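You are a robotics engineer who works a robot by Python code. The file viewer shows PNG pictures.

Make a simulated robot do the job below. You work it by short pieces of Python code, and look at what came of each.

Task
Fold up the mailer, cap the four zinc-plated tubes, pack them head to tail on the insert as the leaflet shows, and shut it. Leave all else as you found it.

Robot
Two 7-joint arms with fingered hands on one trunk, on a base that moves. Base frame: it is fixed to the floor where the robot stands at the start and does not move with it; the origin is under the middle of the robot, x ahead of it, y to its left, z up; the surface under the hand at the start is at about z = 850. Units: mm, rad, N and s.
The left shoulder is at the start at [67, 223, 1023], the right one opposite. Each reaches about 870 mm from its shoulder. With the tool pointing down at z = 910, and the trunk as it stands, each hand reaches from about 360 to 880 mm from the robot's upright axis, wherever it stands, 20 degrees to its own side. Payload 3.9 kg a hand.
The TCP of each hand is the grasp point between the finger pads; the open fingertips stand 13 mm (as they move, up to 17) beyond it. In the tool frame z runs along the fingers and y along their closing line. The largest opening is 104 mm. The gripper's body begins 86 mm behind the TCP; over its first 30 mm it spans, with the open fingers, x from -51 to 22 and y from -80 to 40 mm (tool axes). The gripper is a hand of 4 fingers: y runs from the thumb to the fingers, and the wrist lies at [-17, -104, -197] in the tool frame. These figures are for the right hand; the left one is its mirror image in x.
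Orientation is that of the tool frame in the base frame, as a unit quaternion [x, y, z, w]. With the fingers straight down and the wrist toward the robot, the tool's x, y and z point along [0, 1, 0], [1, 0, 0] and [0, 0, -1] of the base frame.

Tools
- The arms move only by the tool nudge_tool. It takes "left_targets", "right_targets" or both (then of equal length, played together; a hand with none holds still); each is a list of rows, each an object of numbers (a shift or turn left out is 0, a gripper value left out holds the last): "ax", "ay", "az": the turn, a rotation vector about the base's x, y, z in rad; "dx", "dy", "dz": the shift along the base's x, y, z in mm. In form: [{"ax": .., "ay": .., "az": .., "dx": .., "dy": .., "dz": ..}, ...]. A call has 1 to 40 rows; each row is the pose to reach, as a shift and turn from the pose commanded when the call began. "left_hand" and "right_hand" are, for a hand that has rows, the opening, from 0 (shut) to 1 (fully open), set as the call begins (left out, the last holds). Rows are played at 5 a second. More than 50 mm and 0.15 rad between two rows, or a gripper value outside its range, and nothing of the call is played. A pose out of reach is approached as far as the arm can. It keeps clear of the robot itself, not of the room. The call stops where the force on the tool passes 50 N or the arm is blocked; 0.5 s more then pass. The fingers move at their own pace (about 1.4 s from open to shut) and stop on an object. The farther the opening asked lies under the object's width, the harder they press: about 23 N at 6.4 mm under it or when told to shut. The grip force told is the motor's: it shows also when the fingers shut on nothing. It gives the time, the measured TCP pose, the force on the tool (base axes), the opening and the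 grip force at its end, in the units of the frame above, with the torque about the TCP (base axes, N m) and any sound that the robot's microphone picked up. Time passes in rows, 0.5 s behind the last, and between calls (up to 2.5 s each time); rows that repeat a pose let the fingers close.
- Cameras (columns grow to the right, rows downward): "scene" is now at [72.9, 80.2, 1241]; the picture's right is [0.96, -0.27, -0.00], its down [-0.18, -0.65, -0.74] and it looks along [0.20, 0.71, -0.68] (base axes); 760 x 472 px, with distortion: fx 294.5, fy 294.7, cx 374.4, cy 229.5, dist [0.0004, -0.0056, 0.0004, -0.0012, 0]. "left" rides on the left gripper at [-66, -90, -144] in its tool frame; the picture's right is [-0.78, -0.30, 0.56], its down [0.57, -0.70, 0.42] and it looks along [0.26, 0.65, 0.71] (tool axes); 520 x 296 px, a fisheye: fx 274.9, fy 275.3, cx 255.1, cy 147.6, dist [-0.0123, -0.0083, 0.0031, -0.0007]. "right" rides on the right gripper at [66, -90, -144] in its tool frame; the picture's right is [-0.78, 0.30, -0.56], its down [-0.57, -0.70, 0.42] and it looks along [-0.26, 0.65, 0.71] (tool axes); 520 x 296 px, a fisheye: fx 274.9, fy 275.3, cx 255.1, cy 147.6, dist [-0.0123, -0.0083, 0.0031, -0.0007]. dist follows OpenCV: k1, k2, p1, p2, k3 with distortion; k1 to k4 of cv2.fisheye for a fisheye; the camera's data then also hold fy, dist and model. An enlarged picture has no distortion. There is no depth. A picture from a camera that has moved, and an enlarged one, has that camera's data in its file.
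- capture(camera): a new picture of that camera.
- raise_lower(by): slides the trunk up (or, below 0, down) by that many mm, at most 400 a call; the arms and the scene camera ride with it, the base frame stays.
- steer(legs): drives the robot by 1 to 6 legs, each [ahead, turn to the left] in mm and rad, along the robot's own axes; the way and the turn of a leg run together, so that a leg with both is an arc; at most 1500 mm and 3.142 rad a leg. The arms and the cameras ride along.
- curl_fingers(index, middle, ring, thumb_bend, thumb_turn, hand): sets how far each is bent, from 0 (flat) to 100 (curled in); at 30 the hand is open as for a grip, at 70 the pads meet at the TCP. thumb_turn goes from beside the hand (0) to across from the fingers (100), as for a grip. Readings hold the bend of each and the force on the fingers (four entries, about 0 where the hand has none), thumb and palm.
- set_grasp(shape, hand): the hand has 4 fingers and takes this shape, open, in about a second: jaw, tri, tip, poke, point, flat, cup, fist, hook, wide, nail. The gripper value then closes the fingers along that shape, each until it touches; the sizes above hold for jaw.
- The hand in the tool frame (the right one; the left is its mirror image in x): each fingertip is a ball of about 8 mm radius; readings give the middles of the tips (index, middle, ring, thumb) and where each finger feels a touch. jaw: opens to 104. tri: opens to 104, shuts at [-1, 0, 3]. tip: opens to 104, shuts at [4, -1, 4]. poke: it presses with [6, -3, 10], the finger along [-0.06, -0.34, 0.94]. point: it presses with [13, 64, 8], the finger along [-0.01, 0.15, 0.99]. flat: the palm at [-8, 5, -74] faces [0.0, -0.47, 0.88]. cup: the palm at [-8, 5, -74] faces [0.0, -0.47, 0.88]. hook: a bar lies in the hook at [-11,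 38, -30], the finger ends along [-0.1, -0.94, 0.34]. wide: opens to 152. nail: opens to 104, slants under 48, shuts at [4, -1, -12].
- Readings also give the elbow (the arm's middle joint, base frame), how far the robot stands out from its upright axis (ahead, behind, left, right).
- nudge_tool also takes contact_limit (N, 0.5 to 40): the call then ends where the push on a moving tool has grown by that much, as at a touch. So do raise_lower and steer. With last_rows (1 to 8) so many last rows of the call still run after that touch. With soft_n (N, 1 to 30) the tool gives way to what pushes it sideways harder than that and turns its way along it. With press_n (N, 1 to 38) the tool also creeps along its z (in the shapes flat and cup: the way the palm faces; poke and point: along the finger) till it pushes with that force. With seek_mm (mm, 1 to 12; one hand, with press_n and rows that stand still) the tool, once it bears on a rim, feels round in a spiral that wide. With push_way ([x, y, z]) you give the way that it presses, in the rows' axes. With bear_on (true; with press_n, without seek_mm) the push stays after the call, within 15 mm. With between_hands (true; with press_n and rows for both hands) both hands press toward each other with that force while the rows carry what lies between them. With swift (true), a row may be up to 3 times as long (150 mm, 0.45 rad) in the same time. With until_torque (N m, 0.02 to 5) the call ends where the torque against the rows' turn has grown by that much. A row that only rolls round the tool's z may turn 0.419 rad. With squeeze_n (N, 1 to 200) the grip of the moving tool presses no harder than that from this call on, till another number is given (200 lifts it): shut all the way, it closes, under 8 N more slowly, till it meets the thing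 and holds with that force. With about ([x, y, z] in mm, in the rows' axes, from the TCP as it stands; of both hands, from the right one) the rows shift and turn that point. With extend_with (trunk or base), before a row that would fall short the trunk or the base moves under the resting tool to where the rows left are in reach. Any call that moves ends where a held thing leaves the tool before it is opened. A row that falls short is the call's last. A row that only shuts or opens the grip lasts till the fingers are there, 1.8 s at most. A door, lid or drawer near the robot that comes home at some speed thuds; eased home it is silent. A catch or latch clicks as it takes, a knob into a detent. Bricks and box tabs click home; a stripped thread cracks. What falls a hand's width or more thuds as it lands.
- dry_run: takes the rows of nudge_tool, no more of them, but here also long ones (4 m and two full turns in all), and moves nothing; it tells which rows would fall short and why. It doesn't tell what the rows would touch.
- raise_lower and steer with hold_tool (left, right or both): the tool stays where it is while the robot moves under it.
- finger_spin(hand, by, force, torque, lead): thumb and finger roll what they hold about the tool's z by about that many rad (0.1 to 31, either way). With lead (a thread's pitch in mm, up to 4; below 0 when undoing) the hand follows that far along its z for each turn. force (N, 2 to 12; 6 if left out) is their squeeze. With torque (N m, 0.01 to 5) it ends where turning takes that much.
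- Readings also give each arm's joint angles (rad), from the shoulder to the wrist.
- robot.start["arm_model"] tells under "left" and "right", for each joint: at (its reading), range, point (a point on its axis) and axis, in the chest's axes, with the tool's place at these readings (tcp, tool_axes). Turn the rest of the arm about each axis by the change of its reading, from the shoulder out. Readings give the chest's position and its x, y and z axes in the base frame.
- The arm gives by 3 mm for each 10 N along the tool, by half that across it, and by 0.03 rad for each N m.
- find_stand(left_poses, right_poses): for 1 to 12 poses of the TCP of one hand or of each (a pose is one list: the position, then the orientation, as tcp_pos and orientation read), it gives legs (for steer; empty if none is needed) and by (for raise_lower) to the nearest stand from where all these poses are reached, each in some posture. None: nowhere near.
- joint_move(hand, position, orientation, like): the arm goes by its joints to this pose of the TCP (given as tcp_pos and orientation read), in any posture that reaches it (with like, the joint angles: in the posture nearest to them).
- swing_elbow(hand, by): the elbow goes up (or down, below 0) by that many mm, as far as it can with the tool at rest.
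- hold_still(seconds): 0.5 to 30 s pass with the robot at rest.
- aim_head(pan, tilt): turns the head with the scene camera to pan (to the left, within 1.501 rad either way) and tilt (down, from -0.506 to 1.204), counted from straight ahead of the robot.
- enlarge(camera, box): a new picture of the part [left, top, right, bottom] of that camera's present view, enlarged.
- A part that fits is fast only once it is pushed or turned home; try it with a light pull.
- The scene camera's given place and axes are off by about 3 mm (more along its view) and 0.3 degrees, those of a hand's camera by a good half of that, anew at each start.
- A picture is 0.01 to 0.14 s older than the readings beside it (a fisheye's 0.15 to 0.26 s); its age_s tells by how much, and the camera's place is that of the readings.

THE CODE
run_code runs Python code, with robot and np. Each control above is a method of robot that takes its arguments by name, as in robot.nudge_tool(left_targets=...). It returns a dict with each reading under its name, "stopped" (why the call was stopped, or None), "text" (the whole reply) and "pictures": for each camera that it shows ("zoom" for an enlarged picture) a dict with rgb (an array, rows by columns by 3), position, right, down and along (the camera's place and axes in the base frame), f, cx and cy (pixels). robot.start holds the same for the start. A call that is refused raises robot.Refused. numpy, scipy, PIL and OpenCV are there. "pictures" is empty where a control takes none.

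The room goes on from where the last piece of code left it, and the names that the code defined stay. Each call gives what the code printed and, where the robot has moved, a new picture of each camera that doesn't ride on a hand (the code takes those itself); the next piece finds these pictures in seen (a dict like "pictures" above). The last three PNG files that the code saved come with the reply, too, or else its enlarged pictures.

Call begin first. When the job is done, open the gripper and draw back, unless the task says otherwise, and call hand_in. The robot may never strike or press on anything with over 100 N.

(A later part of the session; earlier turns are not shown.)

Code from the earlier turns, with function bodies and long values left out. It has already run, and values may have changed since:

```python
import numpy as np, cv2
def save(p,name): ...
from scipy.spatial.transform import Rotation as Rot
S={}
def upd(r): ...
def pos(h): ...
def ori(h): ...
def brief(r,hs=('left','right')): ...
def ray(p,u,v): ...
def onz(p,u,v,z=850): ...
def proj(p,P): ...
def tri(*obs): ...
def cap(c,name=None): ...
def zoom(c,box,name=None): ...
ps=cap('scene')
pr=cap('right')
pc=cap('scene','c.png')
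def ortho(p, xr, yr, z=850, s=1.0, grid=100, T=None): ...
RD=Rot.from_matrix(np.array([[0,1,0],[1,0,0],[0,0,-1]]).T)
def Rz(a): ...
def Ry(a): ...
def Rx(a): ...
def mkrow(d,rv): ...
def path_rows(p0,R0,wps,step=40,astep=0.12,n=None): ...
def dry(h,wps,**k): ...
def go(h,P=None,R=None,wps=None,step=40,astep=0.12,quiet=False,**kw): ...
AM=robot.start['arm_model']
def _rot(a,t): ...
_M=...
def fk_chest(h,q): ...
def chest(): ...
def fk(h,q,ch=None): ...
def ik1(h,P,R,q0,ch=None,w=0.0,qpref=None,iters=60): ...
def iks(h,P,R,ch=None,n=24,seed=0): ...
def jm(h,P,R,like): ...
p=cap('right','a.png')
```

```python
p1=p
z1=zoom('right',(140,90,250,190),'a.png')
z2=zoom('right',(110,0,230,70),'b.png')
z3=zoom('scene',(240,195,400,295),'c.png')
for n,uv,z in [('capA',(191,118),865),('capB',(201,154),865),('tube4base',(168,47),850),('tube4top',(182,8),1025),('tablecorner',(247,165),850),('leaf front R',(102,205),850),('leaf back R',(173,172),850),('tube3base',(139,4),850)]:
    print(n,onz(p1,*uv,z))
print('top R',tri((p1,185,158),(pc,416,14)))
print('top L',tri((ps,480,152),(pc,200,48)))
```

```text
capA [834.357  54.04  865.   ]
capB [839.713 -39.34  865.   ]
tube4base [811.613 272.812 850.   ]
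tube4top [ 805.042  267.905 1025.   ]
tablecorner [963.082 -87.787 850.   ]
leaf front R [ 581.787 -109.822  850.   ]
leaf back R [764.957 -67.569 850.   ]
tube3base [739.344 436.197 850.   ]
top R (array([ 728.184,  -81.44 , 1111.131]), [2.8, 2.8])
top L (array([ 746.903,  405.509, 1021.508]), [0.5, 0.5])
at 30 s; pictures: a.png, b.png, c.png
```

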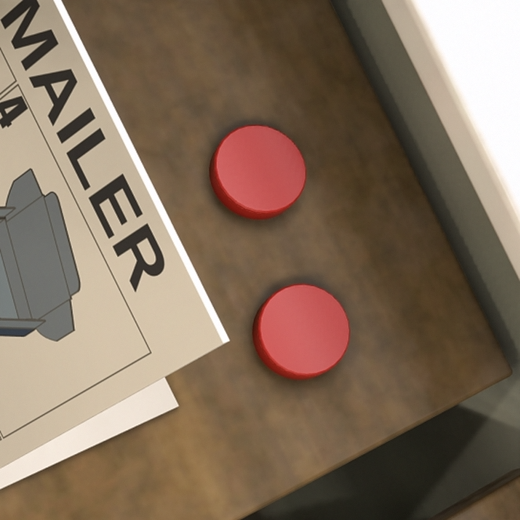

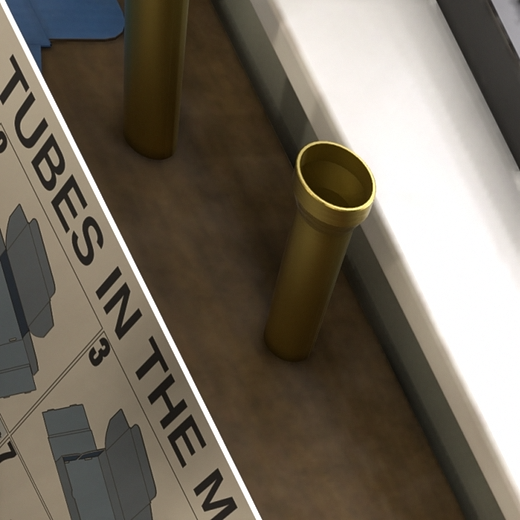

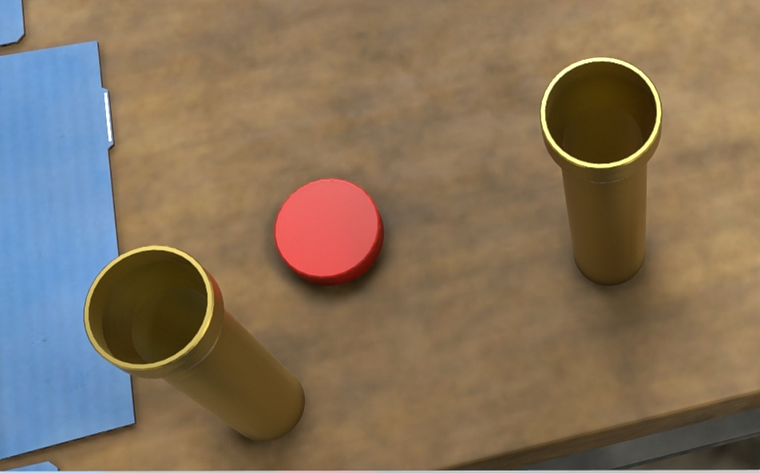

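```python
print(onz(pr,10,250,250),onz(pr,50,272,250),onz(pr,68,292,250))
go('right',(420,-330,1380),Rz(20)*RD)
dry('right',[((330,-380,1350),Rz(50)*Ry(30)*RD)])
go('right',(330,-380,1350),Rz(50)*Ry(30)*RD)
p=cap('right','a.png')
save(ortho(p,(-500,700),(-600,700),z=200,s=0.6),'b.png')
```

```text
[192.707 117.355 250.   ] [231.882 -89.125 250.   ] [ 202.383 -198.745  250.   ]
t 33.2 stopped None
right pos [416.9, -331.4, 1380.9] q [0.572, 0.821, -0.001, -0.003] F [0.7, 0.0, 0.0] T [0.0, -0.04, 0.01] open 103.3 grip 0.0
  elbow [-9.7, -442.3, 1496.8] j [1.03, 2.384, -0.506, 2.206, 2.393, -1.103, 0.065]
every row is in reach
right fingertips at the last pose, as now bent (base frame): [[354.0, -334.0, 1316.0], [371.0, -348.0, 1315.0], [391.0, -362.0, 1319.0], [297.0, -419.0, 1378.0]]
t 35.1 stopped None
right pos [331.2, -381.8, 1350.6] q [0.33, 0.908, -0.243, -0.087] F [-0.6, -1.0, 0.7] T [-0.01, -0.01, -0.03] open 103.3 grip 0.2
  elbow [12.8, -460.1, 1483.9] j [1.08, 2.257, -0.541, 2.168, 2.395, -1.676, -0.394]
at 35 s; pictures: scene, a.png, b.png
```

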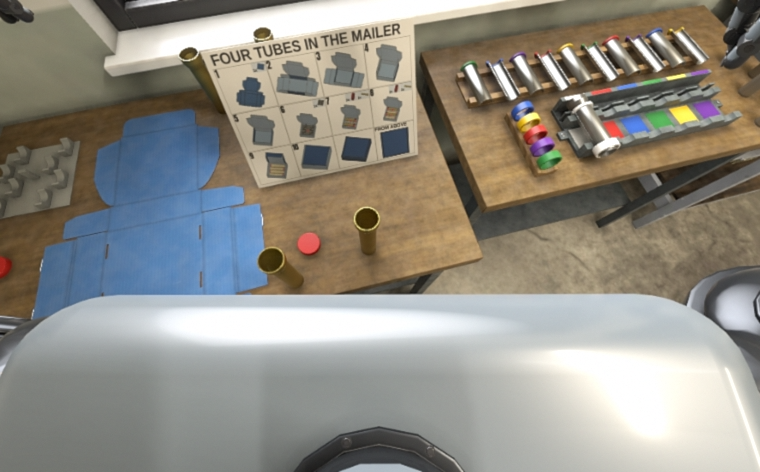

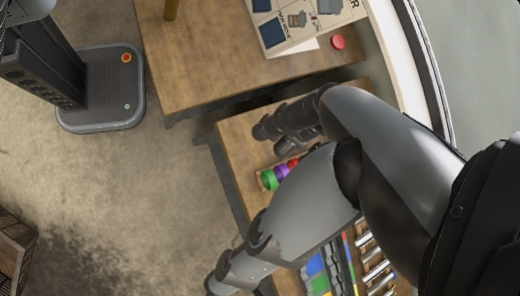

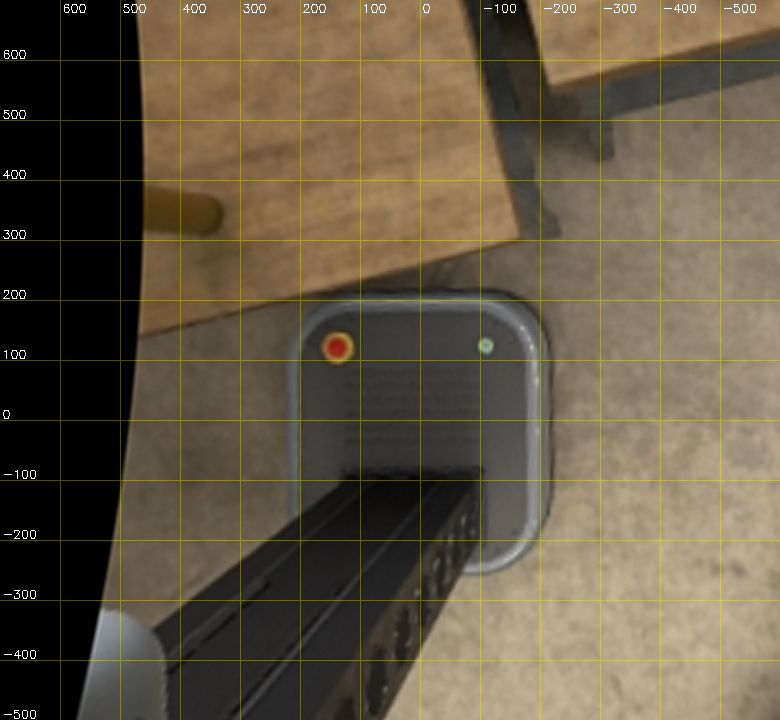

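```python
def family(h,P,R,ch=None,n=40):
    out=iks(h,P,R,ch,n=n); s=1 if h=='left' else -1
    out=[o for o in out if o[0]>0.08]
    for m,q,el in sorted(out,key=lambda o:o[2][2]): print(round(m,2),q,el)
print('tuck'); family('left',(430,200,1200),Rz(-15)*RD)
print('work'); family('left',(520,150,880),Rz(-15)*RD)
```

```text
tuck
0.14 [ 0.318  0.78   0.226  2.331 -2.16   1.868 -2.831] [ 183.233  424.381 1146.828]
0.22 [ 0.27   1.376  0.095  2.297 -1.81   1.402 -2.599] [ 140.134  503.115 1285.483]
0.21 [ 0.44   1.918 -0.228  2.303 -1.52   0.937 -2.543] [ 102.237  493.057 1430.916]
0.16 [ 1.277  1.931 -1.093  2.35  -1.556  0.927 -2.537] [ 102.384  492.739 1435.582]
0.25 [-0.198  1.942  0.398  2.259 -1.507  0.916 -2.551] [  99.306  489.857 1436.049]
work
0.47 [-0.059  0.072 -0.308  1.849  0.024 -1.127  0.047] [  80.646  234.991 1035.653]
0.55 [-0.048  0.144 -0.35   1.855  0.051 -1.118  0.115] [  83.296  254.531 1037.228]
0.24 [-0.074 -0.159 -0.171  1.83  -0.067 -1.145 -0.17 ] [  78.73   172.597 1039.743]
0.15 [-0.072 -0.247 -0.115  1.823 -0.103 -1.147 -0.253] [  80.501  149.184 1044.924]
0.15 [-0.071 -0.256 -0.109  1.822 -0.107 -1.147 -0.261] [  80.953  146.91  1045.547]
0.14 [-0.071 -0.258 -0.108  1.822 -0.108 -1.147 -0.262] [  80.896  146.486 1045.661]
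0.13 [-0.07  -0.27  -0.1    1.821 -0.113 -1.147 -0.274] [  81.411  143.238 1046.586]
0.62 [ 0.107  0.618 -0.669  1.894  0.197 -1.007  0.598] [ 125.49   374.133 1083.47 ]
0.62 [ 0.127  0.654 -0.701  1.897  0.205 -0.995  0.638] [ 130.569  381.998 1089.708]
0.61 [ 0.197  0.758 -0.802  1.906  0.225 -0.956  0.762] [ 147.049  403.282 1110.326]
0.6 [ 0.293  0.865 -0.931  1.914  0.238 -0.909  0.904] [ 167.205  422.356 1136.127]
0.3 [ 0.315  0.865 -0.649  1.76  -2.561  0.892 -2.637] [ 177.664  425.176 1144.519]
0.34 [ 0.509  0.997 -0.899  1.763 -2.521  0.815 -2.433] [ 211.667  440.686 1188.931]
0.59 [ 0.528  1.022 -1.227  1.923  0.232 -0.817  1.181] [ 207.78   443.198 1189.237]
0.59 [ 0.576  1.043 -1.285  1.924  0.227 -0.802  1.23 ] [ 214.871  444.786 1198.648]
0.59 [ 0.858  1.106 -1.621  1.92   0.176 -0.719  1.504] [ 252.365  443.574 1248.488]
0.35 [ 0.969  1.097 -1.45   1.771 -2.515  0.679 -2.038] [ 273.106  434.535 1271.356]
0.61 [ 1.12   1.097 -1.931  1.905  0.101 -0.652  1.766] [ 283.886  429.753 1290.583]
at 35 s; pictures: none, as the robot has not moved
```

```python
r=upd(robot.raise_lower(by=155)); brief(r)
QL=np.array([0.1,0.3,-0.45,1.9,0.1,-1.05,0.3]); QR=QL.copy()
family('right',(480,-200,1200),Rz(15)*RD,n=30)
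family('left',(480,200,1200),Rz(-15)*RD,n=30)
```

```text
t 37.5 stopped None
left pos [419.9, 436.2, 1435.4] q [0.707, 0.707, 0.0, -0.001] F [0.5, 0.2, -0.6] T [0.01, 0.0, 0.01] open 103.6 grip 0.0
right pos [329.7, -379.1, 1505.2] q [0.331, 0.908, -0.243, -0.087] F [0.2, 0.4, 0.1] T [0.01, 0.0, -0.02] open 103.3 grip 0.1
0.22 [ 0.015 -0.037 -0.12   2.298  0.055 -1.676 -0.125] [ 103.971 -209.053 1192.081]
0.22 [ 0.016 -0.056 -0.114  2.295  0.043 -1.678 -0.141] [ 104.478 -203.767 1192.448]
0.19 [ 0.002  0.204 -0.186  2.324  0.204 -1.627  0.077] [  99.95  -276.672 1196.259]
0.13 [ 0.047 -0.271 -0.039  2.27  -0.1   -1.692 -0.328] [ 112.204 -144.325 1203.802]
0.16 [ 0.009  0.511 -0.262  2.354  0.369 -1.522  0.32 ] [ 101.504 -357.866 1224.649]
0.15 [ 0.016  0.605 -0.287  2.362  0.414 -1.481  0.391] [ 103.501 -380.871 1238.379]
0.14 [ 0.025  0.688 -0.309  2.369  0.45  -1.442  0.453] [ 105.806 -399.774 1252.106]
0.13 [ 0.05   0.848 -0.359  2.381  0.513 -1.36   0.571] [ 111.744 -432.836 1283.056]
0.11 [ 0.174  1.208 -0.534  2.404  0.613 -1.142  0.835] [ 131.825 -486.124 1371.055]
0.36 [ 0.231  1.226 -0.311  2.139 -2.185  1.105 -2.64 ] [ 143.979 -488.88  1385.382]
0.1 [ 0.213  1.27  -0.583  2.408  0.623 -1.101  0.883] [ 136.213 -491.829 1388.461]
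0.37 [ 0.421  1.412 -0.55   2.143 -2.116  0.965 -2.51 ] [ 159.707 -499.151 1442.692]
0.35 [ 1.074  1.59  -1.286  2.163 -2.073  0.753 -2.309] [ 186.607 -491.067 1528.571]
0.35 [ 1.394  1.592 -1.637  2.164 -2.081  0.683 -2.234] [ 196.392 -482.34  1556.316]
0.12 [-0.912  2.443  0.384  2.282  0.346 -0.412  1.882] [ 201.971 -423.957 1634.263]
0.22 [ 0.015 -0.036 -0.117  2.298  0.057 -1.677 -0.126] [ 104.223  208.573 1192.025]
0.22 [ 0.017 -0.053 -0.112  2.296  0.046 -1.679 -0.141] [ 104.695  203.747 1192.354]
0.19 [ 0.002  0.204 -0.183  2.324  0.205 -1.627  0.075] [ 100.038  276.021 1196.208]
0.13 [ 0.048 -0.268 -0.036  2.27  -0.097 -1.693 -0.328] [ 112.522  144.4   1203.549]
0.16 [ 0.008  0.511 -0.259  2.354  0.371 -1.522  0.318] [ 101.372  357.227 1224.599]
0.15 [ 0.015  0.605 -0.284  2.362  0.416 -1.481  0.389] [ 103.296  380.157 1238.276]
0.14 [ 0.024  0.691 -0.307  2.369  0.453 -1.44   0.453] [ 105.638  399.738 1252.528]
0.13 [ 0.049  0.848 -0.356  2.38   0.515 -1.36   0.568] [ 111.374  432.117 1282.893]
0.11 [ 0.173  1.212 -0.533  2.404  0.615 -1.14   0.835] [ 131.522  485.875 1371.884]
0.36 [ 0.229  1.227 -0.308  2.138 -2.183  1.103 -2.642] [ 143.448  488.391 1385.5  ]
0.11 [ 0.212  1.274 -0.582  2.408  0.625 -1.097  0.883] [ 135.92   491.552 1389.393]
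0.37 [ 0.417  1.413 -0.547  2.142 -2.113  0.964 -2.513] [ 159.148  498.666 1442.878]
0.35 [ 1.072  1.593 -1.284  2.162 -2.07   0.751 -2.313] [ 186.003  490.601 1528.653]
0.35 [ 1.389  1.595 -1.632  2.164 -2.078  0.683 -2.239] [ 195.642  482.05  1555.963]
0.12 [-0.907  2.444  0.377  2.281  0.341 -0.408  1.888] [ 201.823  422.903 1634.941]
at 37 s; pictures: scene
```

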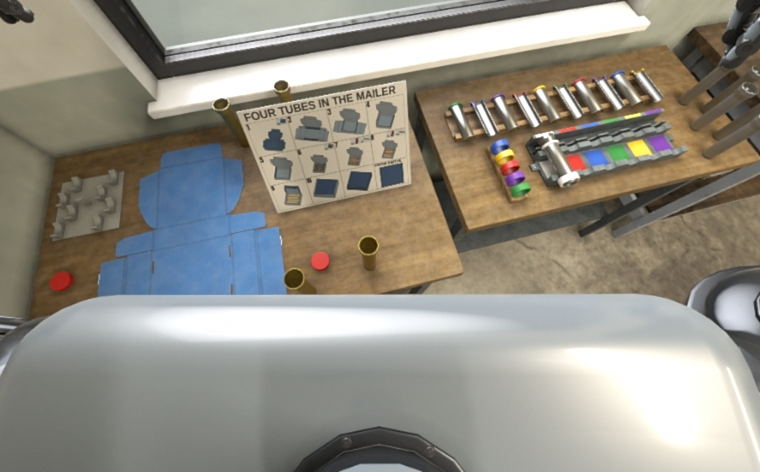

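```python
p_init=seen['scene']
QT=[0.0,0.2,-0.18,2.25,0.2,-1.5,0.07]
jm('left',(490,230,1230),Rz(-10)*Ry(-15)*RD,QT)
jm('right',(490,-230,1230),Rz(10)*Ry(-15)*RD,QT)
print(S['stands out'])
robot.aim_head(pan=1.5,tilt=0.7); p=cap('scene','a.png')
robot.aim_head(pan=0.3,tilt=0.9)
```

```text
ik [-0.138  0.179 -0.111  2.432  0.167 -1.361  0.046] 0.0 elbow [  57.211  271.174 1194.151]
t 39.9 stopped None
left pos [490.0, 229.1, 1229.5] q [0.759, 0.637, 0.085, 0.1] F [-0.1, -0.3, -0.5] T [-0.02, -0.01, -0.02] open 103.6 grip 0.0
  elbow [55.0, 278.1, 1196.8] j [-0.143, 0.204, -0.12, 2.429, 0.169, -1.346, 0.066]
ik [-0.138  0.178 -0.113  2.433  0.165 -1.361  0.048] 0.0 elbow [  57.204 -271.643 1194.02 ]
t 43.0 stopped None
right pos [490.1, -230.1, 1230.3] q [0.636, 0.76, 0.103, 0.082] F [-0.1, -0.2, -0.2] T [0.0, -0.03, 0.0] open 103.3 grip 0.0
  elbow [52.0, -428.0, 1276.6] j [-0.171, 0.808, -0.223, 2.457, 0.309, -1.114, 0.576]
[564.0, 235.0, 331.0, 506.0]
at 47 s; pictures: scene, a.png
```

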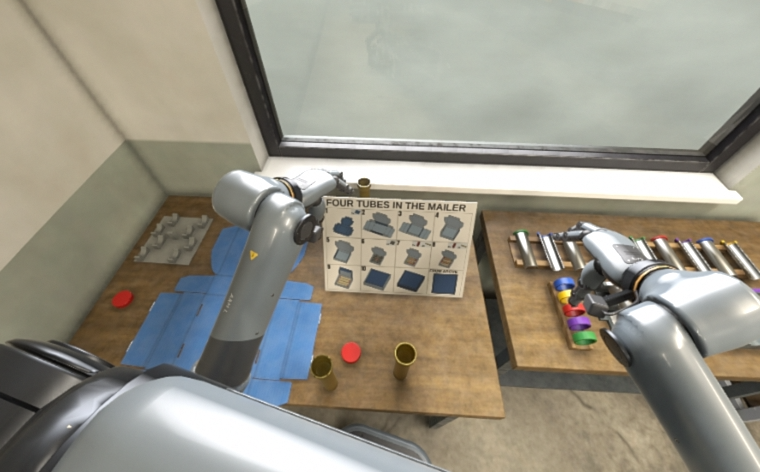

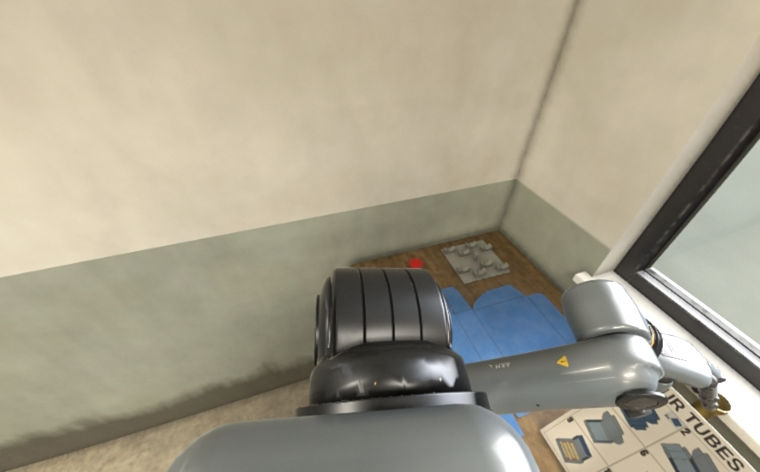

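```python
def base(): return np.array(S['robot x, y, heading'])
r=upd(robot.steer(legs=[[-130,0]])); print(r['stopped'],base())
tgt=np.array([-198,312.]); b=base(); d=tgt-b[:2]; hd=np.arctan2(-d[1],-d[0])
r=upd(robot.steer(legs=[[0,float(hd-b[2])]])); print(r['stopped'],base())
r=upd(robot.steer(legs=[[-float(np.linalg.norm(d)),0]])); print(r['stopped'],base())
r=upd(robot.steer(legs=[[0,float(np.radians(13.5)-base()[2])]])); print(r['stopped'],base())
upd(robot.aim_head(pan=0.1,tilt=1.0))
brief(r)
```

```text
None [-123.7     -5.      -0.006]
None [-129.4      1.9     -1.383]
None [-194.4    324.7     -1.369]
None [-193.3    321.7      0.324]
t 58.7 stopped None
left pos [199.8, 696.1, 1229.1] q [0.647, 0.751, 0.099, 0.084] F [-0.1, 1.0, -0.1] T [-0.01, -0.02, 0.02] open 103.6 grip 0.0
right pos [344.9, 259.9, 1230.5] q [0.504, 0.854, 0.113, 0.065] F [-0.1, 0.1, 0.1] T [-0.02, 0.01, 0.03] open 103.3 grip 0.1
at 60 s; pictures: scene
```

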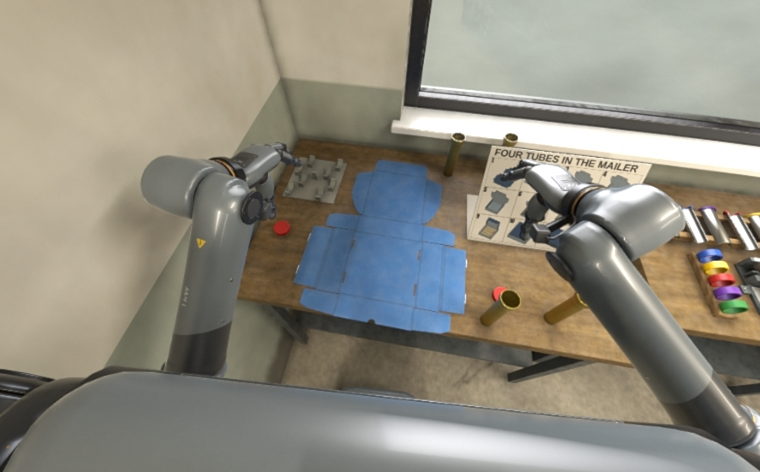

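```python
ps=cap('scene')
z=zoom('scene',(270,150,490,345),'a.png'); print(z['rgb'].shape,{k:v for k,v in z.items() if k!='rgb'})
save(ortho(z,(50,780),(200,850),z=852,s=1.3,grid=50),'b.png')
z2=zoom('scene',(285,250,475,345),'c.png')
```

```text
(473, 760, 3) {'position': array([ -81.4,  365.4, 1679.9]), 'right': array([ 0.41 , -0.912,  0.   ]), 'down': array([-0.768, -0.346, -0.539]), 'along': array([ 0.491,  0.221, -0.842]), 'f': 713.5, 'cx': 365.8, 'cy': 192.6, 'age_s': 0.023}
at 60 s; pictures: a.png, b.png, c.png
```

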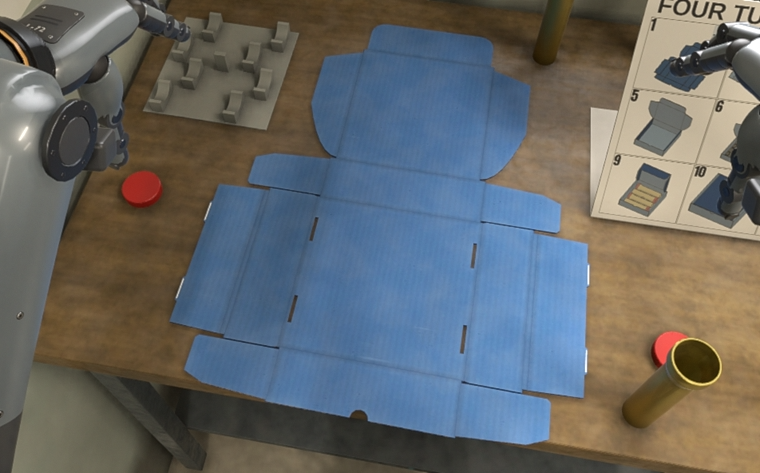

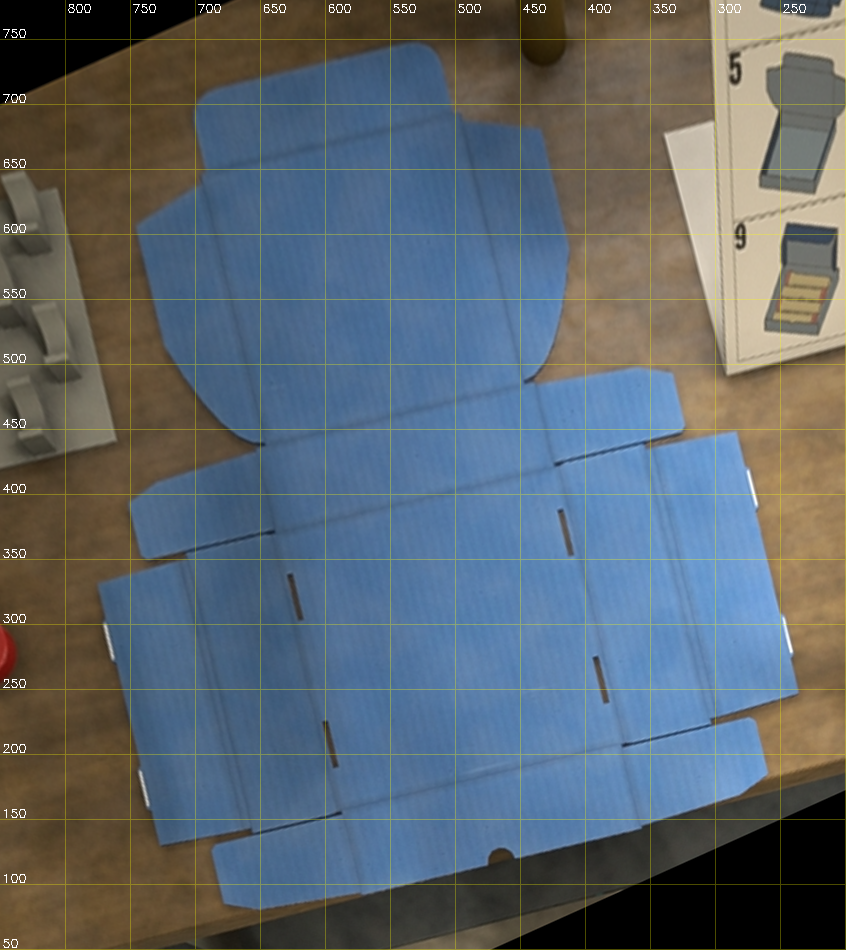

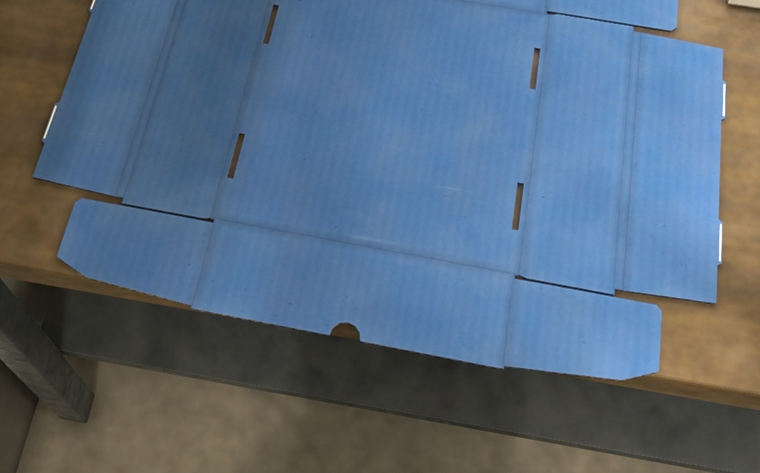

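```python
BX=dict(o=np.array([289.,504.,850.]),th=13.5)
def B(p): return BX['o']+Rz(BX['th']).apply(np.array(p,float))
def iB(P): return Rz(-BX['th']).apply(np.array(P,float)-BX['o'])
def Bv(v): return Rz(BX['th']).apply(np.array(v,float))
def iBv(v): return Rz(-BX['th']).apply(np.array(v,float))
def RB(yaw=0,pitch=0,roll=0): return Rz(BX['th']+yaw)*Rx(roll)*Ry(pitch)*RD
def orthoB(p,xr,yr,z=2,s=1.5,grid=50): return ortho(p,xr,yr,z=z,s=s,grid=grid,T=B)
save(orthoB(z,(-220,480),(-300,300),s=1.6),'a.png')
Rs=RB(25,-37,80)
dry('right',[(B((30,-80,440)),Rs)])
go('right',B((30,-80,440)),Rs)
uv=proj(ps,pos('right'))[0]; print(uv)
ims=[]
for sh in ['jaw','nail','poke','flat']:
    r=upd(robot.set_grasp(shape=sh,hand='right')); print(sh,r['right_fingertips'],r['right_bend'])
    ims.append(zoom('scene',(uv[0]-90,uv[1]-70,uv[0]+130,uv[1]+110))['rgb'])
save(np.vstack([np.hstack(ims[:2]),np.hstack(ims[2:])]),'b.png')
```

```text
every row is in reach
right fingertips at the last pose, as now bent (base frame): [[394.0, 440.0, 1309.0], [397.0, 437.0, 1286.0], [400.0, 430.0, 1263.0], [277.0, 432.0, 1285.0]]
t 62.7 stopped None
right pos [336.6, 432.5, 1290.2] q [0.502, 0.564, 0.484, -0.443] F [0.3, -0.2, 0.1] T [0.03, -0.04, 0.02] open 103.3 grip 0.1
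  elbow [-61.7, 73.8, 1195.5] j [-0.173, 0.206, -0.272, 2.251, 0.719, -0.578, 0.916]
[433.579 157.384]
jaw [[11.9, 58.7, 2.3], [-10.8, 59.3, 4.2], [-35.4, 60.1, 0.0], [-0.1, -59.9, 1.9]] [30.0, 30.0, 30.0, 30.0, 98.0]
nail [[11.9, 57.9, 2.5], [-12.0, -2.9, -40.7], [-29.4, -6.5, -51.1], [-0.1, -59.9, 1.9]] [32.0, 90.0, 93.0, 30.0, 98.0]
poke [[5.9, -9.7, -1.3], [-12.0, -2.9, -40.7], [-29.4, -6.5, -51.1], [18.7, 2.9, -33.3]] [75.0, 90.0, 93.0, 100.0, 85.0]
flat [[16.3, 90.7, -20.1], [-10.6, 99.1, -11.5], [-38.1, 91.6, -17.8], [44.1, 52.6, -45.2]] [5.0, 5.0, 5.0, 77.0, 5.0]
at 67 s; pictures: scene, a.png, b.png
```

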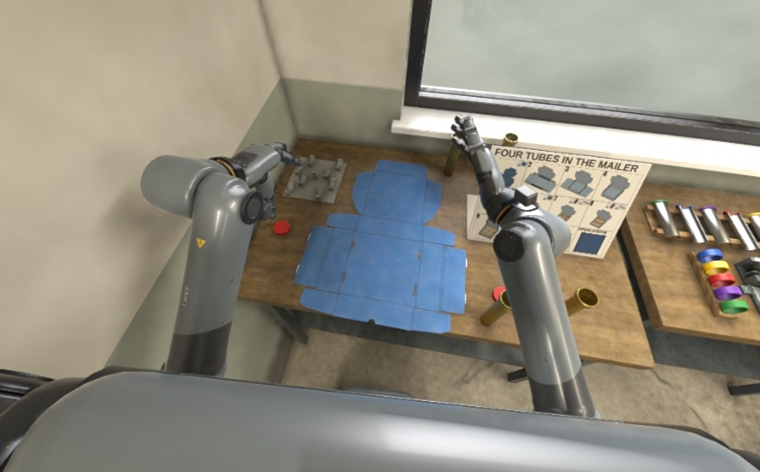

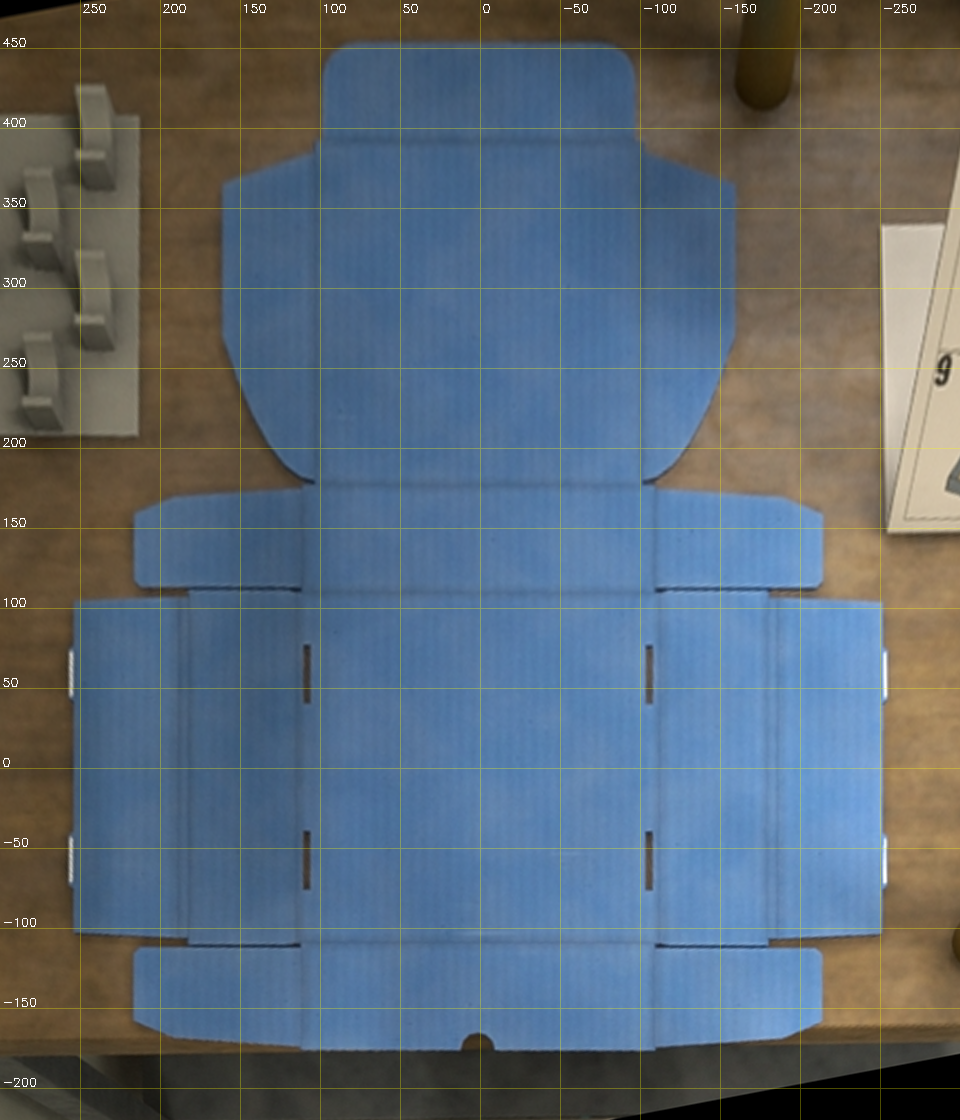

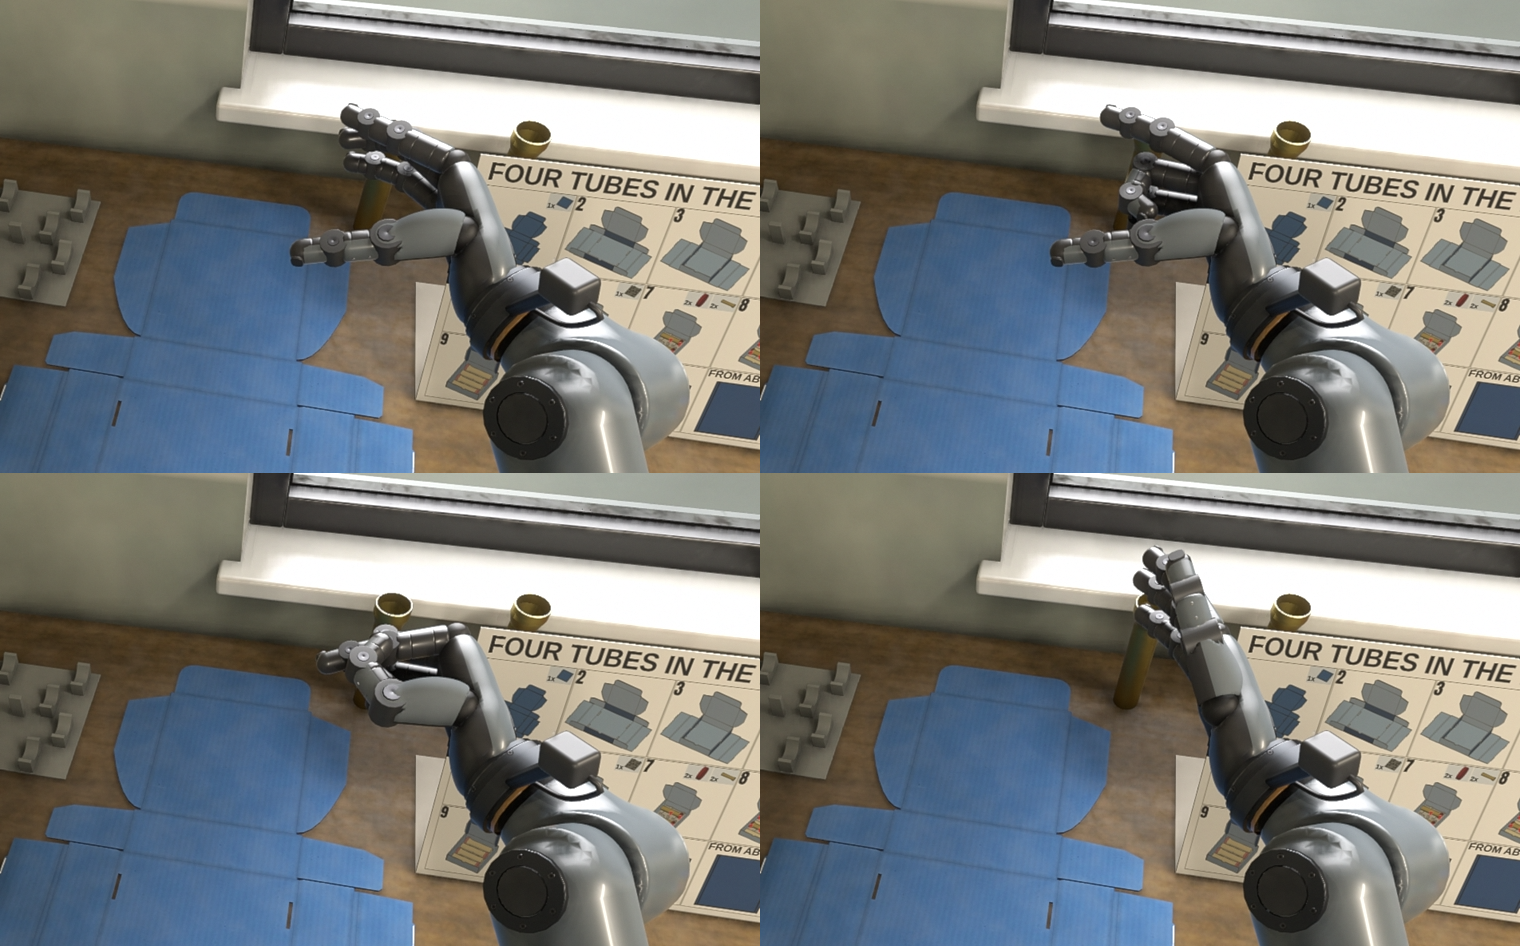

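```python
def still(h,n=3,**kw): return upd(robot.nudge_tool(**{h+'_targets':[{}]*n},**kw))
def grip(h,o,n=4,**kw): return still(h,n,**{h+'_hand':o},**kw)
def tool_ortho(p,h,x=0,yr=(-130,130),zr=(-170,40),s=3):
    P0,R0=pos(h),ori(h)
    T=lambda P: P0+R0.apply(np.stack([P[:,2],P[:,1],-P[:,0]],1))
    return ortho(p,(-zr[1],-zr[0]),yr,z=x,s=s,grid=20,T=T)
go('right',B((0,-20,480)),RB(25,-37,55))
ps=cap('scene');uv=proj(ps,pos('right'))[0]
print(ori('right').inv().apply(ps['position']-pos('right')))
ims=[]
for sh,o in [('jaw',1),('jaw',0.0),('nail',0.3),('nail',0.0)]:
    r=upd(robot.set_grasp(shape=sh,hand='right')); r=grip('right',o,8); print(sh,o,r['right_fingertips'],r['right_bend'],r['right_opening'])
    zz=zoom('scene',(uv[0]-60,uv[1]-60,uv[0]+120,uv[1]+110))
    ims.append(tool_ortho(zz,'right',x=6))
save(np.vstack([np.hstack(ims[:2]),np.hstack(ims[2:])]),'b.png')
zoom('scene',(uv[0]-25,uv[1]-25,uv[0]+45,uv[1]+30),'c.png')
```

```text
t 68.2 stopped None
right pos [295.6, 486.9, 1330.4] q [0.5, 0.692, 0.443, -0.273] F [-1.1, -0.4, 0.0] T [0.0, -0.01, -0.02] open 0.0 grip 0.1
  elbow [-27.3, 87.8, 1198.3] j [-0.044, 0.23, -0.532, 2.342, 0.091, -0.77, 1.087]
[ 364.285 -245.995 -291.919]
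jaw 1 [[10.9, 58.5, 2.7], [-11.1, 60.3, 3.6], [-35.1, 59.9, 1.0], [0.3, -61.4, 1.3]] [31.0, 30.0, 30.0, 35.0, 97.0] 95.0
jaw 0.0 [[7.0, 3.4, 3.5], [-10.3, 1.9, 2.4], [-29.7, 3.9, 0.0], [-0.4, -1.9, 1.1]] [70.0, 71.0, 71.0, 71.0, 100.0] 0.0
nail 0.3 [[8.7, 22.1, -11.8], [-9.8, -4.6, -47.0], [-30.6, -7.2, -53.5], [0.7, -24.5, -12.8]] [70.0, 93.0, 95.0, 50.0, 100.0] 31.5
nail 0.0 [[6.7, 1.0, -13.2], [-10.9, -4.1, -53.8], [-30.3, -4.7, -61.8], [-0.9, -5.0, -13.9]] [77.0, 99.0, 100.0, 57.0, 100.0] 0.3
at 92 s; pictures: scene, b.png, c.png
```

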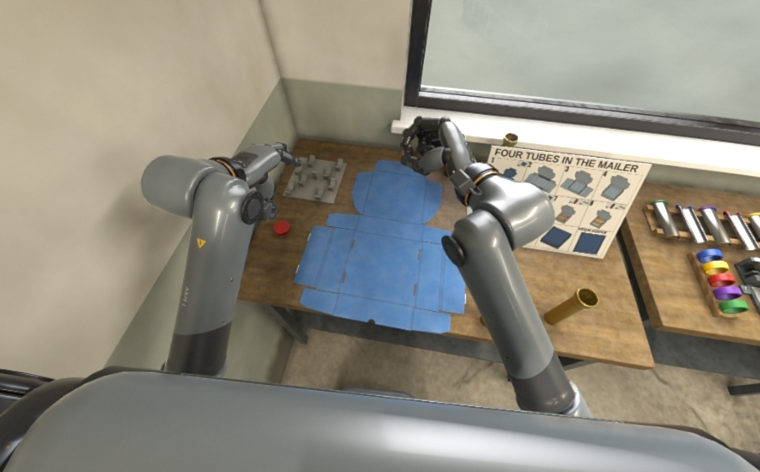

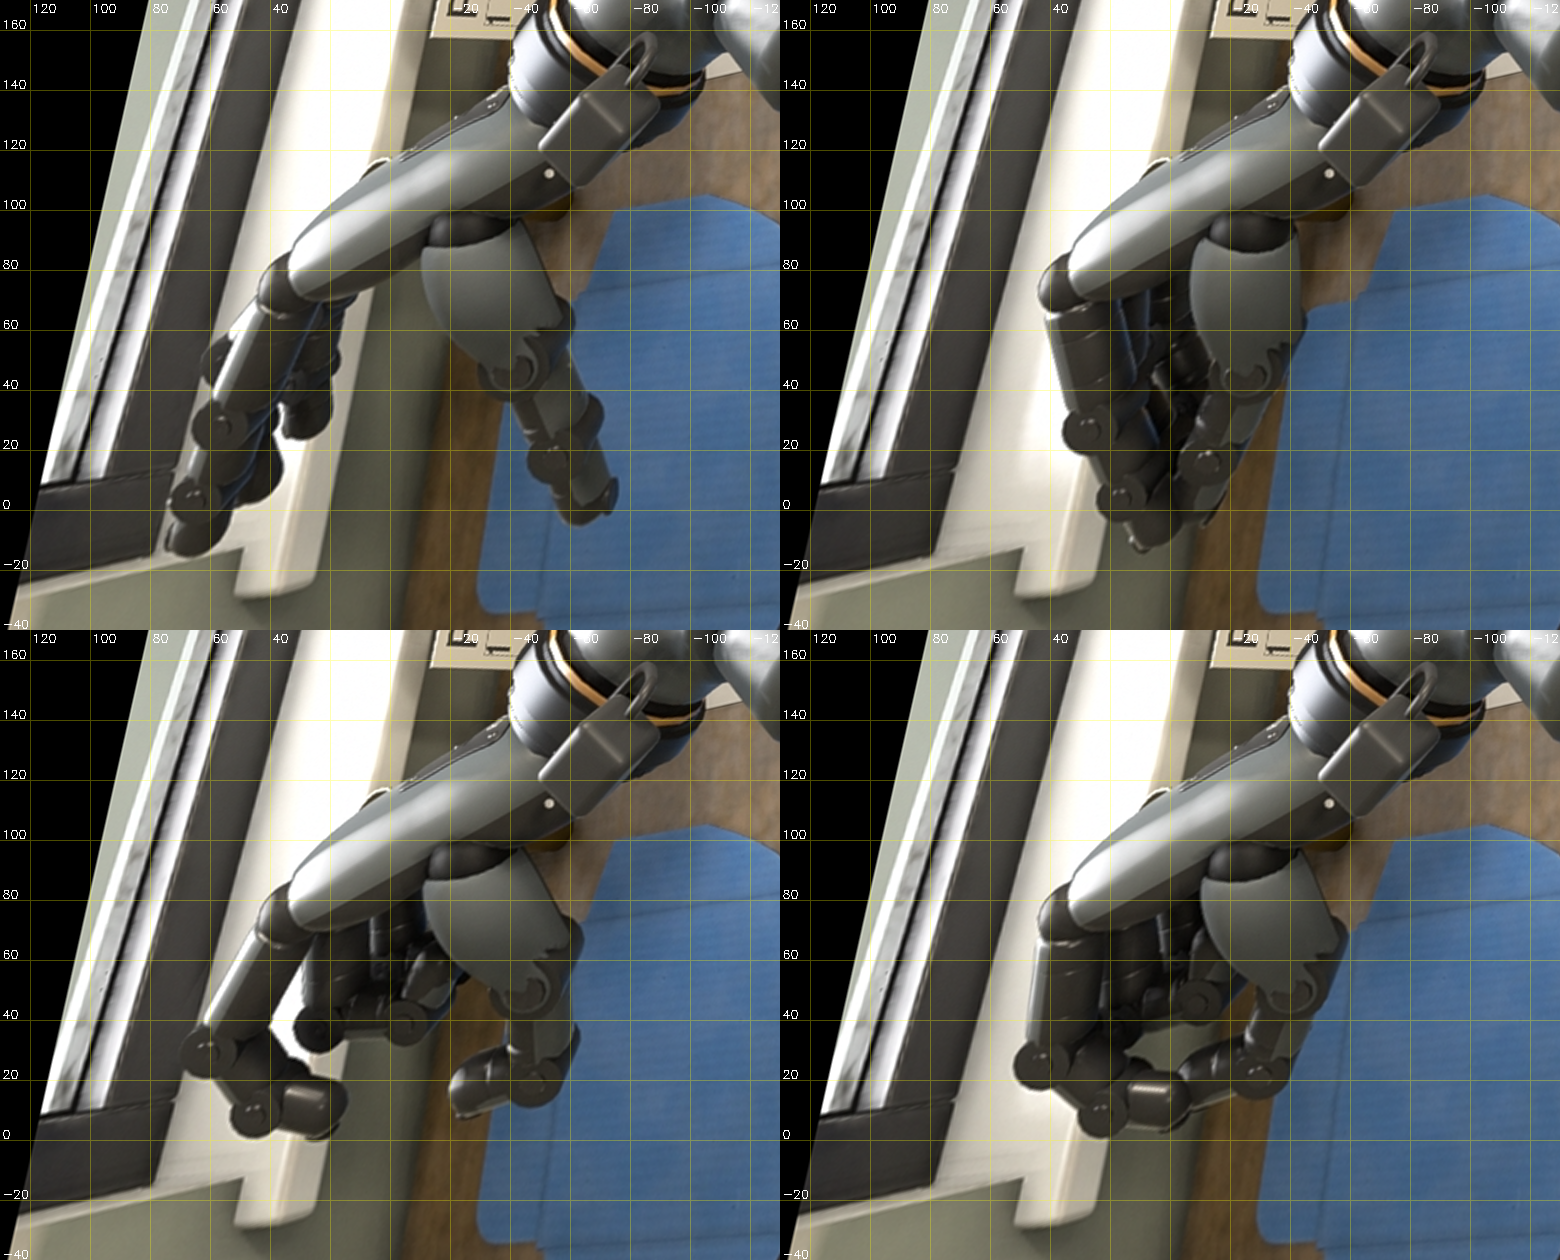

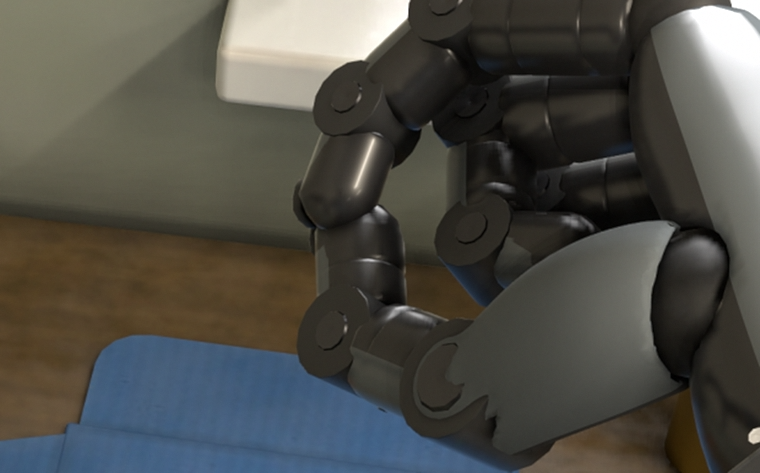

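```python
upd(robot.set_grasp(shape='tri',hand='right'))
go('right',B((-60,-200,470)),RB(10,-15,0))
r=upd(robot.raise_lower(by=-130)); brief(r); print(S['chest position'])
upd(robot.aim_head(pan=-0.3,tilt=1.0))
ps=cap('scene'); pr=cap('right','b.png')
```

```text
t 98.8 stopped None
right pos [287.4, 396.0, 1324.7] q [0.535, 0.783, 0.295, -0.116] F [0.6, -0.5, 0.0] T [-0.01, 0.0, -0.01] open 94.0 grip 0.1
  elbow [141.6, -51.3, 1618.3] j [2.077, 1.529, -2.56, 2.513, -0.358, -0.689, 2.744]
  >> right hand out of reach, approached as far as the arm can: row 5 (row 5: joint 3, 4 at its end (1 is at the shoulder); short by 16.0 mm and 0.087 rad)
t 101.3 stopped None
left pos [200.0, 694.5, 1099.7] q [0.647, 0.751, 0.1, 0.084] F [0.0, 0.5, 0.2] T [0.01, 0.0, -0.01] open 103.6 grip 0.0
right pos [289.0, 394.8, 1194.4] q [0.534, 0.784, 0.295, -0.115] F [0.7, 0.0, -0.5] T [-0.02, 0.01, -0.01] open 94.0 grip 0.0
[-191.9, 321.3, 1353.2]
at 104 s; pictures: scene, b.png
```

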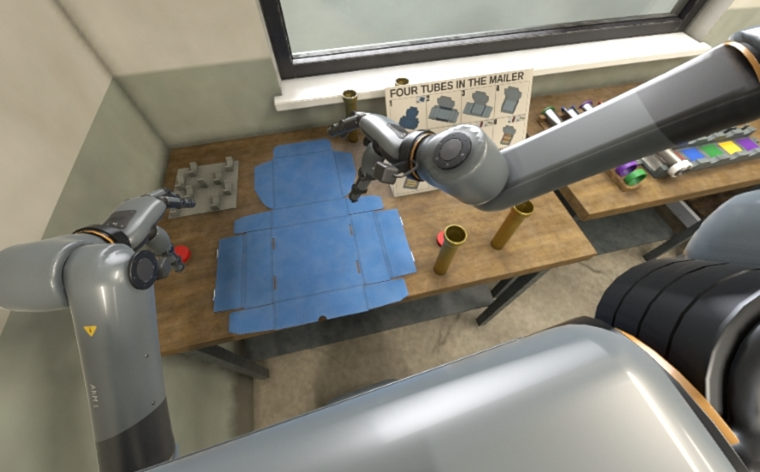

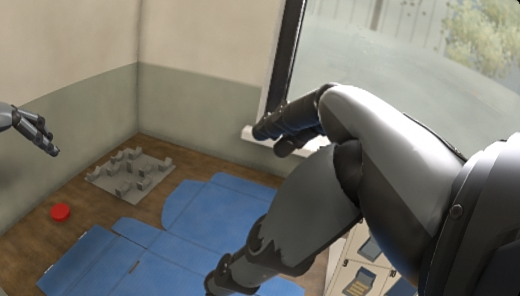

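```python
QW=np.array([0.15,0.45,-0.5,1.9,0.2,-1.1,0.4])
def sim(h,wps,q=None,P0=None,R0=None,ch=None,verbose=True):
    q=np.array(S[h+'_joint angles'] if q is None else q); P0=pos(h) if P0 is None else P0; R0=R0 or ori(h)
    rows=path_rows(P0,R0,wps,20,0.07); rg=_M[h]['rg']; worst=(9,None); emax=0; els=[]
    for r in rows:
        q,e=ik1(h,P0+np.array([r['dx'],r['dy'],r['dz']]),Rot.from_rotvec([r['ax'],r['ay'],r['az']])*R0,q,ch)
        m=np.minimum(q-rg[:,0],rg[:,1]-q); emax=max(emax,e); els.append(iB(fk(h,q,ch)[2][3]))
        if m.min()<worst[0]: worst=(round(float(m.min()),2),int(m.argmin())+1)
    if verbose: print('  sim: margin',worst,'err',round(emax,3),'q',q.round(2),'elbowB',els[-1].round())
    return worst[0],emax,q
def briefB(r,h):
    print(f"{h} t={r['time_s']} stop={r['stopped']} B={iB(r[h+'_tcp_pos']).round(1)} F={iBv(r[h+'_ft_force']).round(1)} T={iBv(r[h+'_torque']).round(2)} open={r[h+'_opening']} grip={r[h+'_grasp_force']} ff={r[h+'_finger forces']}")
    print(f"   elbowB={iB(r[h+'_elbow']).round()} j={np.round(r[h+'_joint angles'],2)}")
def extra(r):
    for l in r['text'].split('\n'):
        if l and not any(l.startswith(x) for x in('left_','right_','time_s','trunk travel','robot x','stands out','chest','head pan','left joints','right joints')): print('  >>',l)
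def tipsB(h): return iB(pos(h)+ori(h).apply(np.array(S[h+'_fingertips'])))
def gb(h,p=None,R=None,wps=None,step=30,astep=0.1,check=True,quiet=False,hold=0,**kw):
    wps=[(None if a is None else B(a),b) for a,b in (wps or [(p,R)])]
    if check:
        m,e,q=sim(h,wps,verbose=False)
        if m<0.1 or e>0.01: sim(h,wps); raise RuntimeError('poor reach')
    rows=path_rows(pos(h),ori(h),wps,step,astep); rows+=[rows[-1]]*hold
    assert len(rows)<=40,len(rows)
    r=upd(robot.nudge_tool(**{h+'_targets':rows},**kw))
    if not quiet: briefB(r,h)
    extra(r); return r
def rel(h,d=(0,0,0),n=None,step=10,rv=(0,0,0),hold=0,quiet=False,**kw):
    d=Bv(d); rv=Bv(rv); n=n or max(1,int(np.ceil(max(np.linalg.norm(d)/step,np.linalg.norm(rv)/0.08))))
    rows=[mkrow(d*t,rv*t) for t in np.linspace(0,1,n+1)[1:]]; rows+=[rows[-1]]*hold
    r=upd(robot.nudge_tool(**{h+'_targets':rows},**kw))
    if not quiet: briefB(r,h)
    extra(r); return r
def jb(h,p,R,like=QW):
    q,e=ik1(h,B(p),R,like,qpref=np.array(like)); rg=_M[h]['rg']; print('ik',q.round(2),round(e,4),'elbowB',iB(fk(h,q)[2][3]).round())
    assert e<0.01
    r=upd(robot.joint_move(hand=h,position=[float(x) for x in B(p)],orientation=[float(x) for x in R.as_quat()],like=[float(x) for x in q])); briefB(r,h); extra(r); return r
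print(iB(pos('right')))
gb('right',(40,-170,320),RB(15,-20,10),check=False)
r=upd(robot.swing_elbow(hand='right',by=-200)); briefB(r,'right')
r=upd(robot.swing_elbow(hand='right',by=-150)); briefB(r,'right')
```

```text
[ -25.154 -106.058  343.9  ]
right t=107.5 stop=None B=[  38.7 -170.   319.6] F=[0.1 0.3 0. ] T=[-0.03 -0.03  0.  ] open=94.0 grip=0.1 ff=[0.1, 0.1, 0.0, 0.1, 0.0, 0.1]
   elbowB=[-273. -511.  632.] j=[ 2.03  1.55 -2.47  2.37 -0.04 -0.6   2.19]
right t=110.4 stop=None B=[  37.9 -171.   320.3] F=[-0.1  0.  -0.1] T=[ 0.    0.01 -0.02] open=94.0 grip=0.1 ff=[0.0, 0.0, 0.0, 0.1, 0.0, 0.0]
   elbowB=[-303. -539.  434.] j=[ 0.39  1.33 -0.65  2.42  0.37 -0.93  1.32]
right t=112.1 stop=None B=[  37.4 -169.3  320.6] F=[ 0.7 -1.   0.6] T=[-0.01 -0.02 -0.05] open=94.0 grip=0.0 ff=[0.1, 0.0, 0.0, 0.0, 0.0, 0.1]
   elbowB=[-335. -454.  279.] j=[ 0.16  0.7  -0.34  2.4   0.32 -1.24  0.76]
at 112 s; pictures: scene
```

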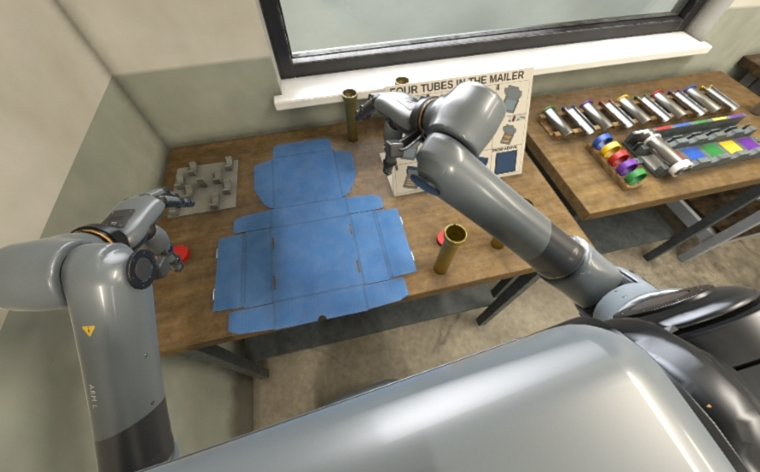

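```python
r=upd(robot.steer(legs=[[-130,0]])); print(r['stopped'],base(),iB([*base()[:2],850]))
upd(robot.aim_head(pan=-0.1,tilt=0.85))
ps=cap('scene')
for h in('left','right'): briefB(r,h)
uv=proj(ps,[B((-126,-313,0)),B((-126,-313,178))]); print(uv)
z=zoom('scene',(uv[0,0]-50,uv[0,1]-70,uv[0,0]+70,uv[0,1]+15),'a.png')
```

```text
None [-312.     278.2      0.329] [-637.106  -79.26     0.   ]
left t=116.2 stop=None B=[-173.3  196.2  249.6] F=[0.2 0.3 0. ] T=[-0.02 -0.01  0.01] open=103.6 grip=0.0 ff=[0.0, 0.0, 0.0, 0.0, 0.1, 0.1]
   elbowB=[-606.  200.  214.] j=[-0.14  0.2  -0.12  2.43  0.17 -1.35  0.06]
right t=116.2 stop=None B=[ -90.9 -178.7  322.3] F=[-0.3  0.3  0.3] T=[-0.01 -0.04 -0.04] open=94.0 grip=0.0 ff=[0.0, 0.0, 0.1, 0.0, 0.0, 0.0]
   elbowB=[-458. -463.  280.] j=[ 0.16  0.71 -0.34  2.4   0.32 -1.24  0.76]
[[462.345 295.669]
 [480.298 256.481]]
at 119 s; pictures: scene, a.png
```

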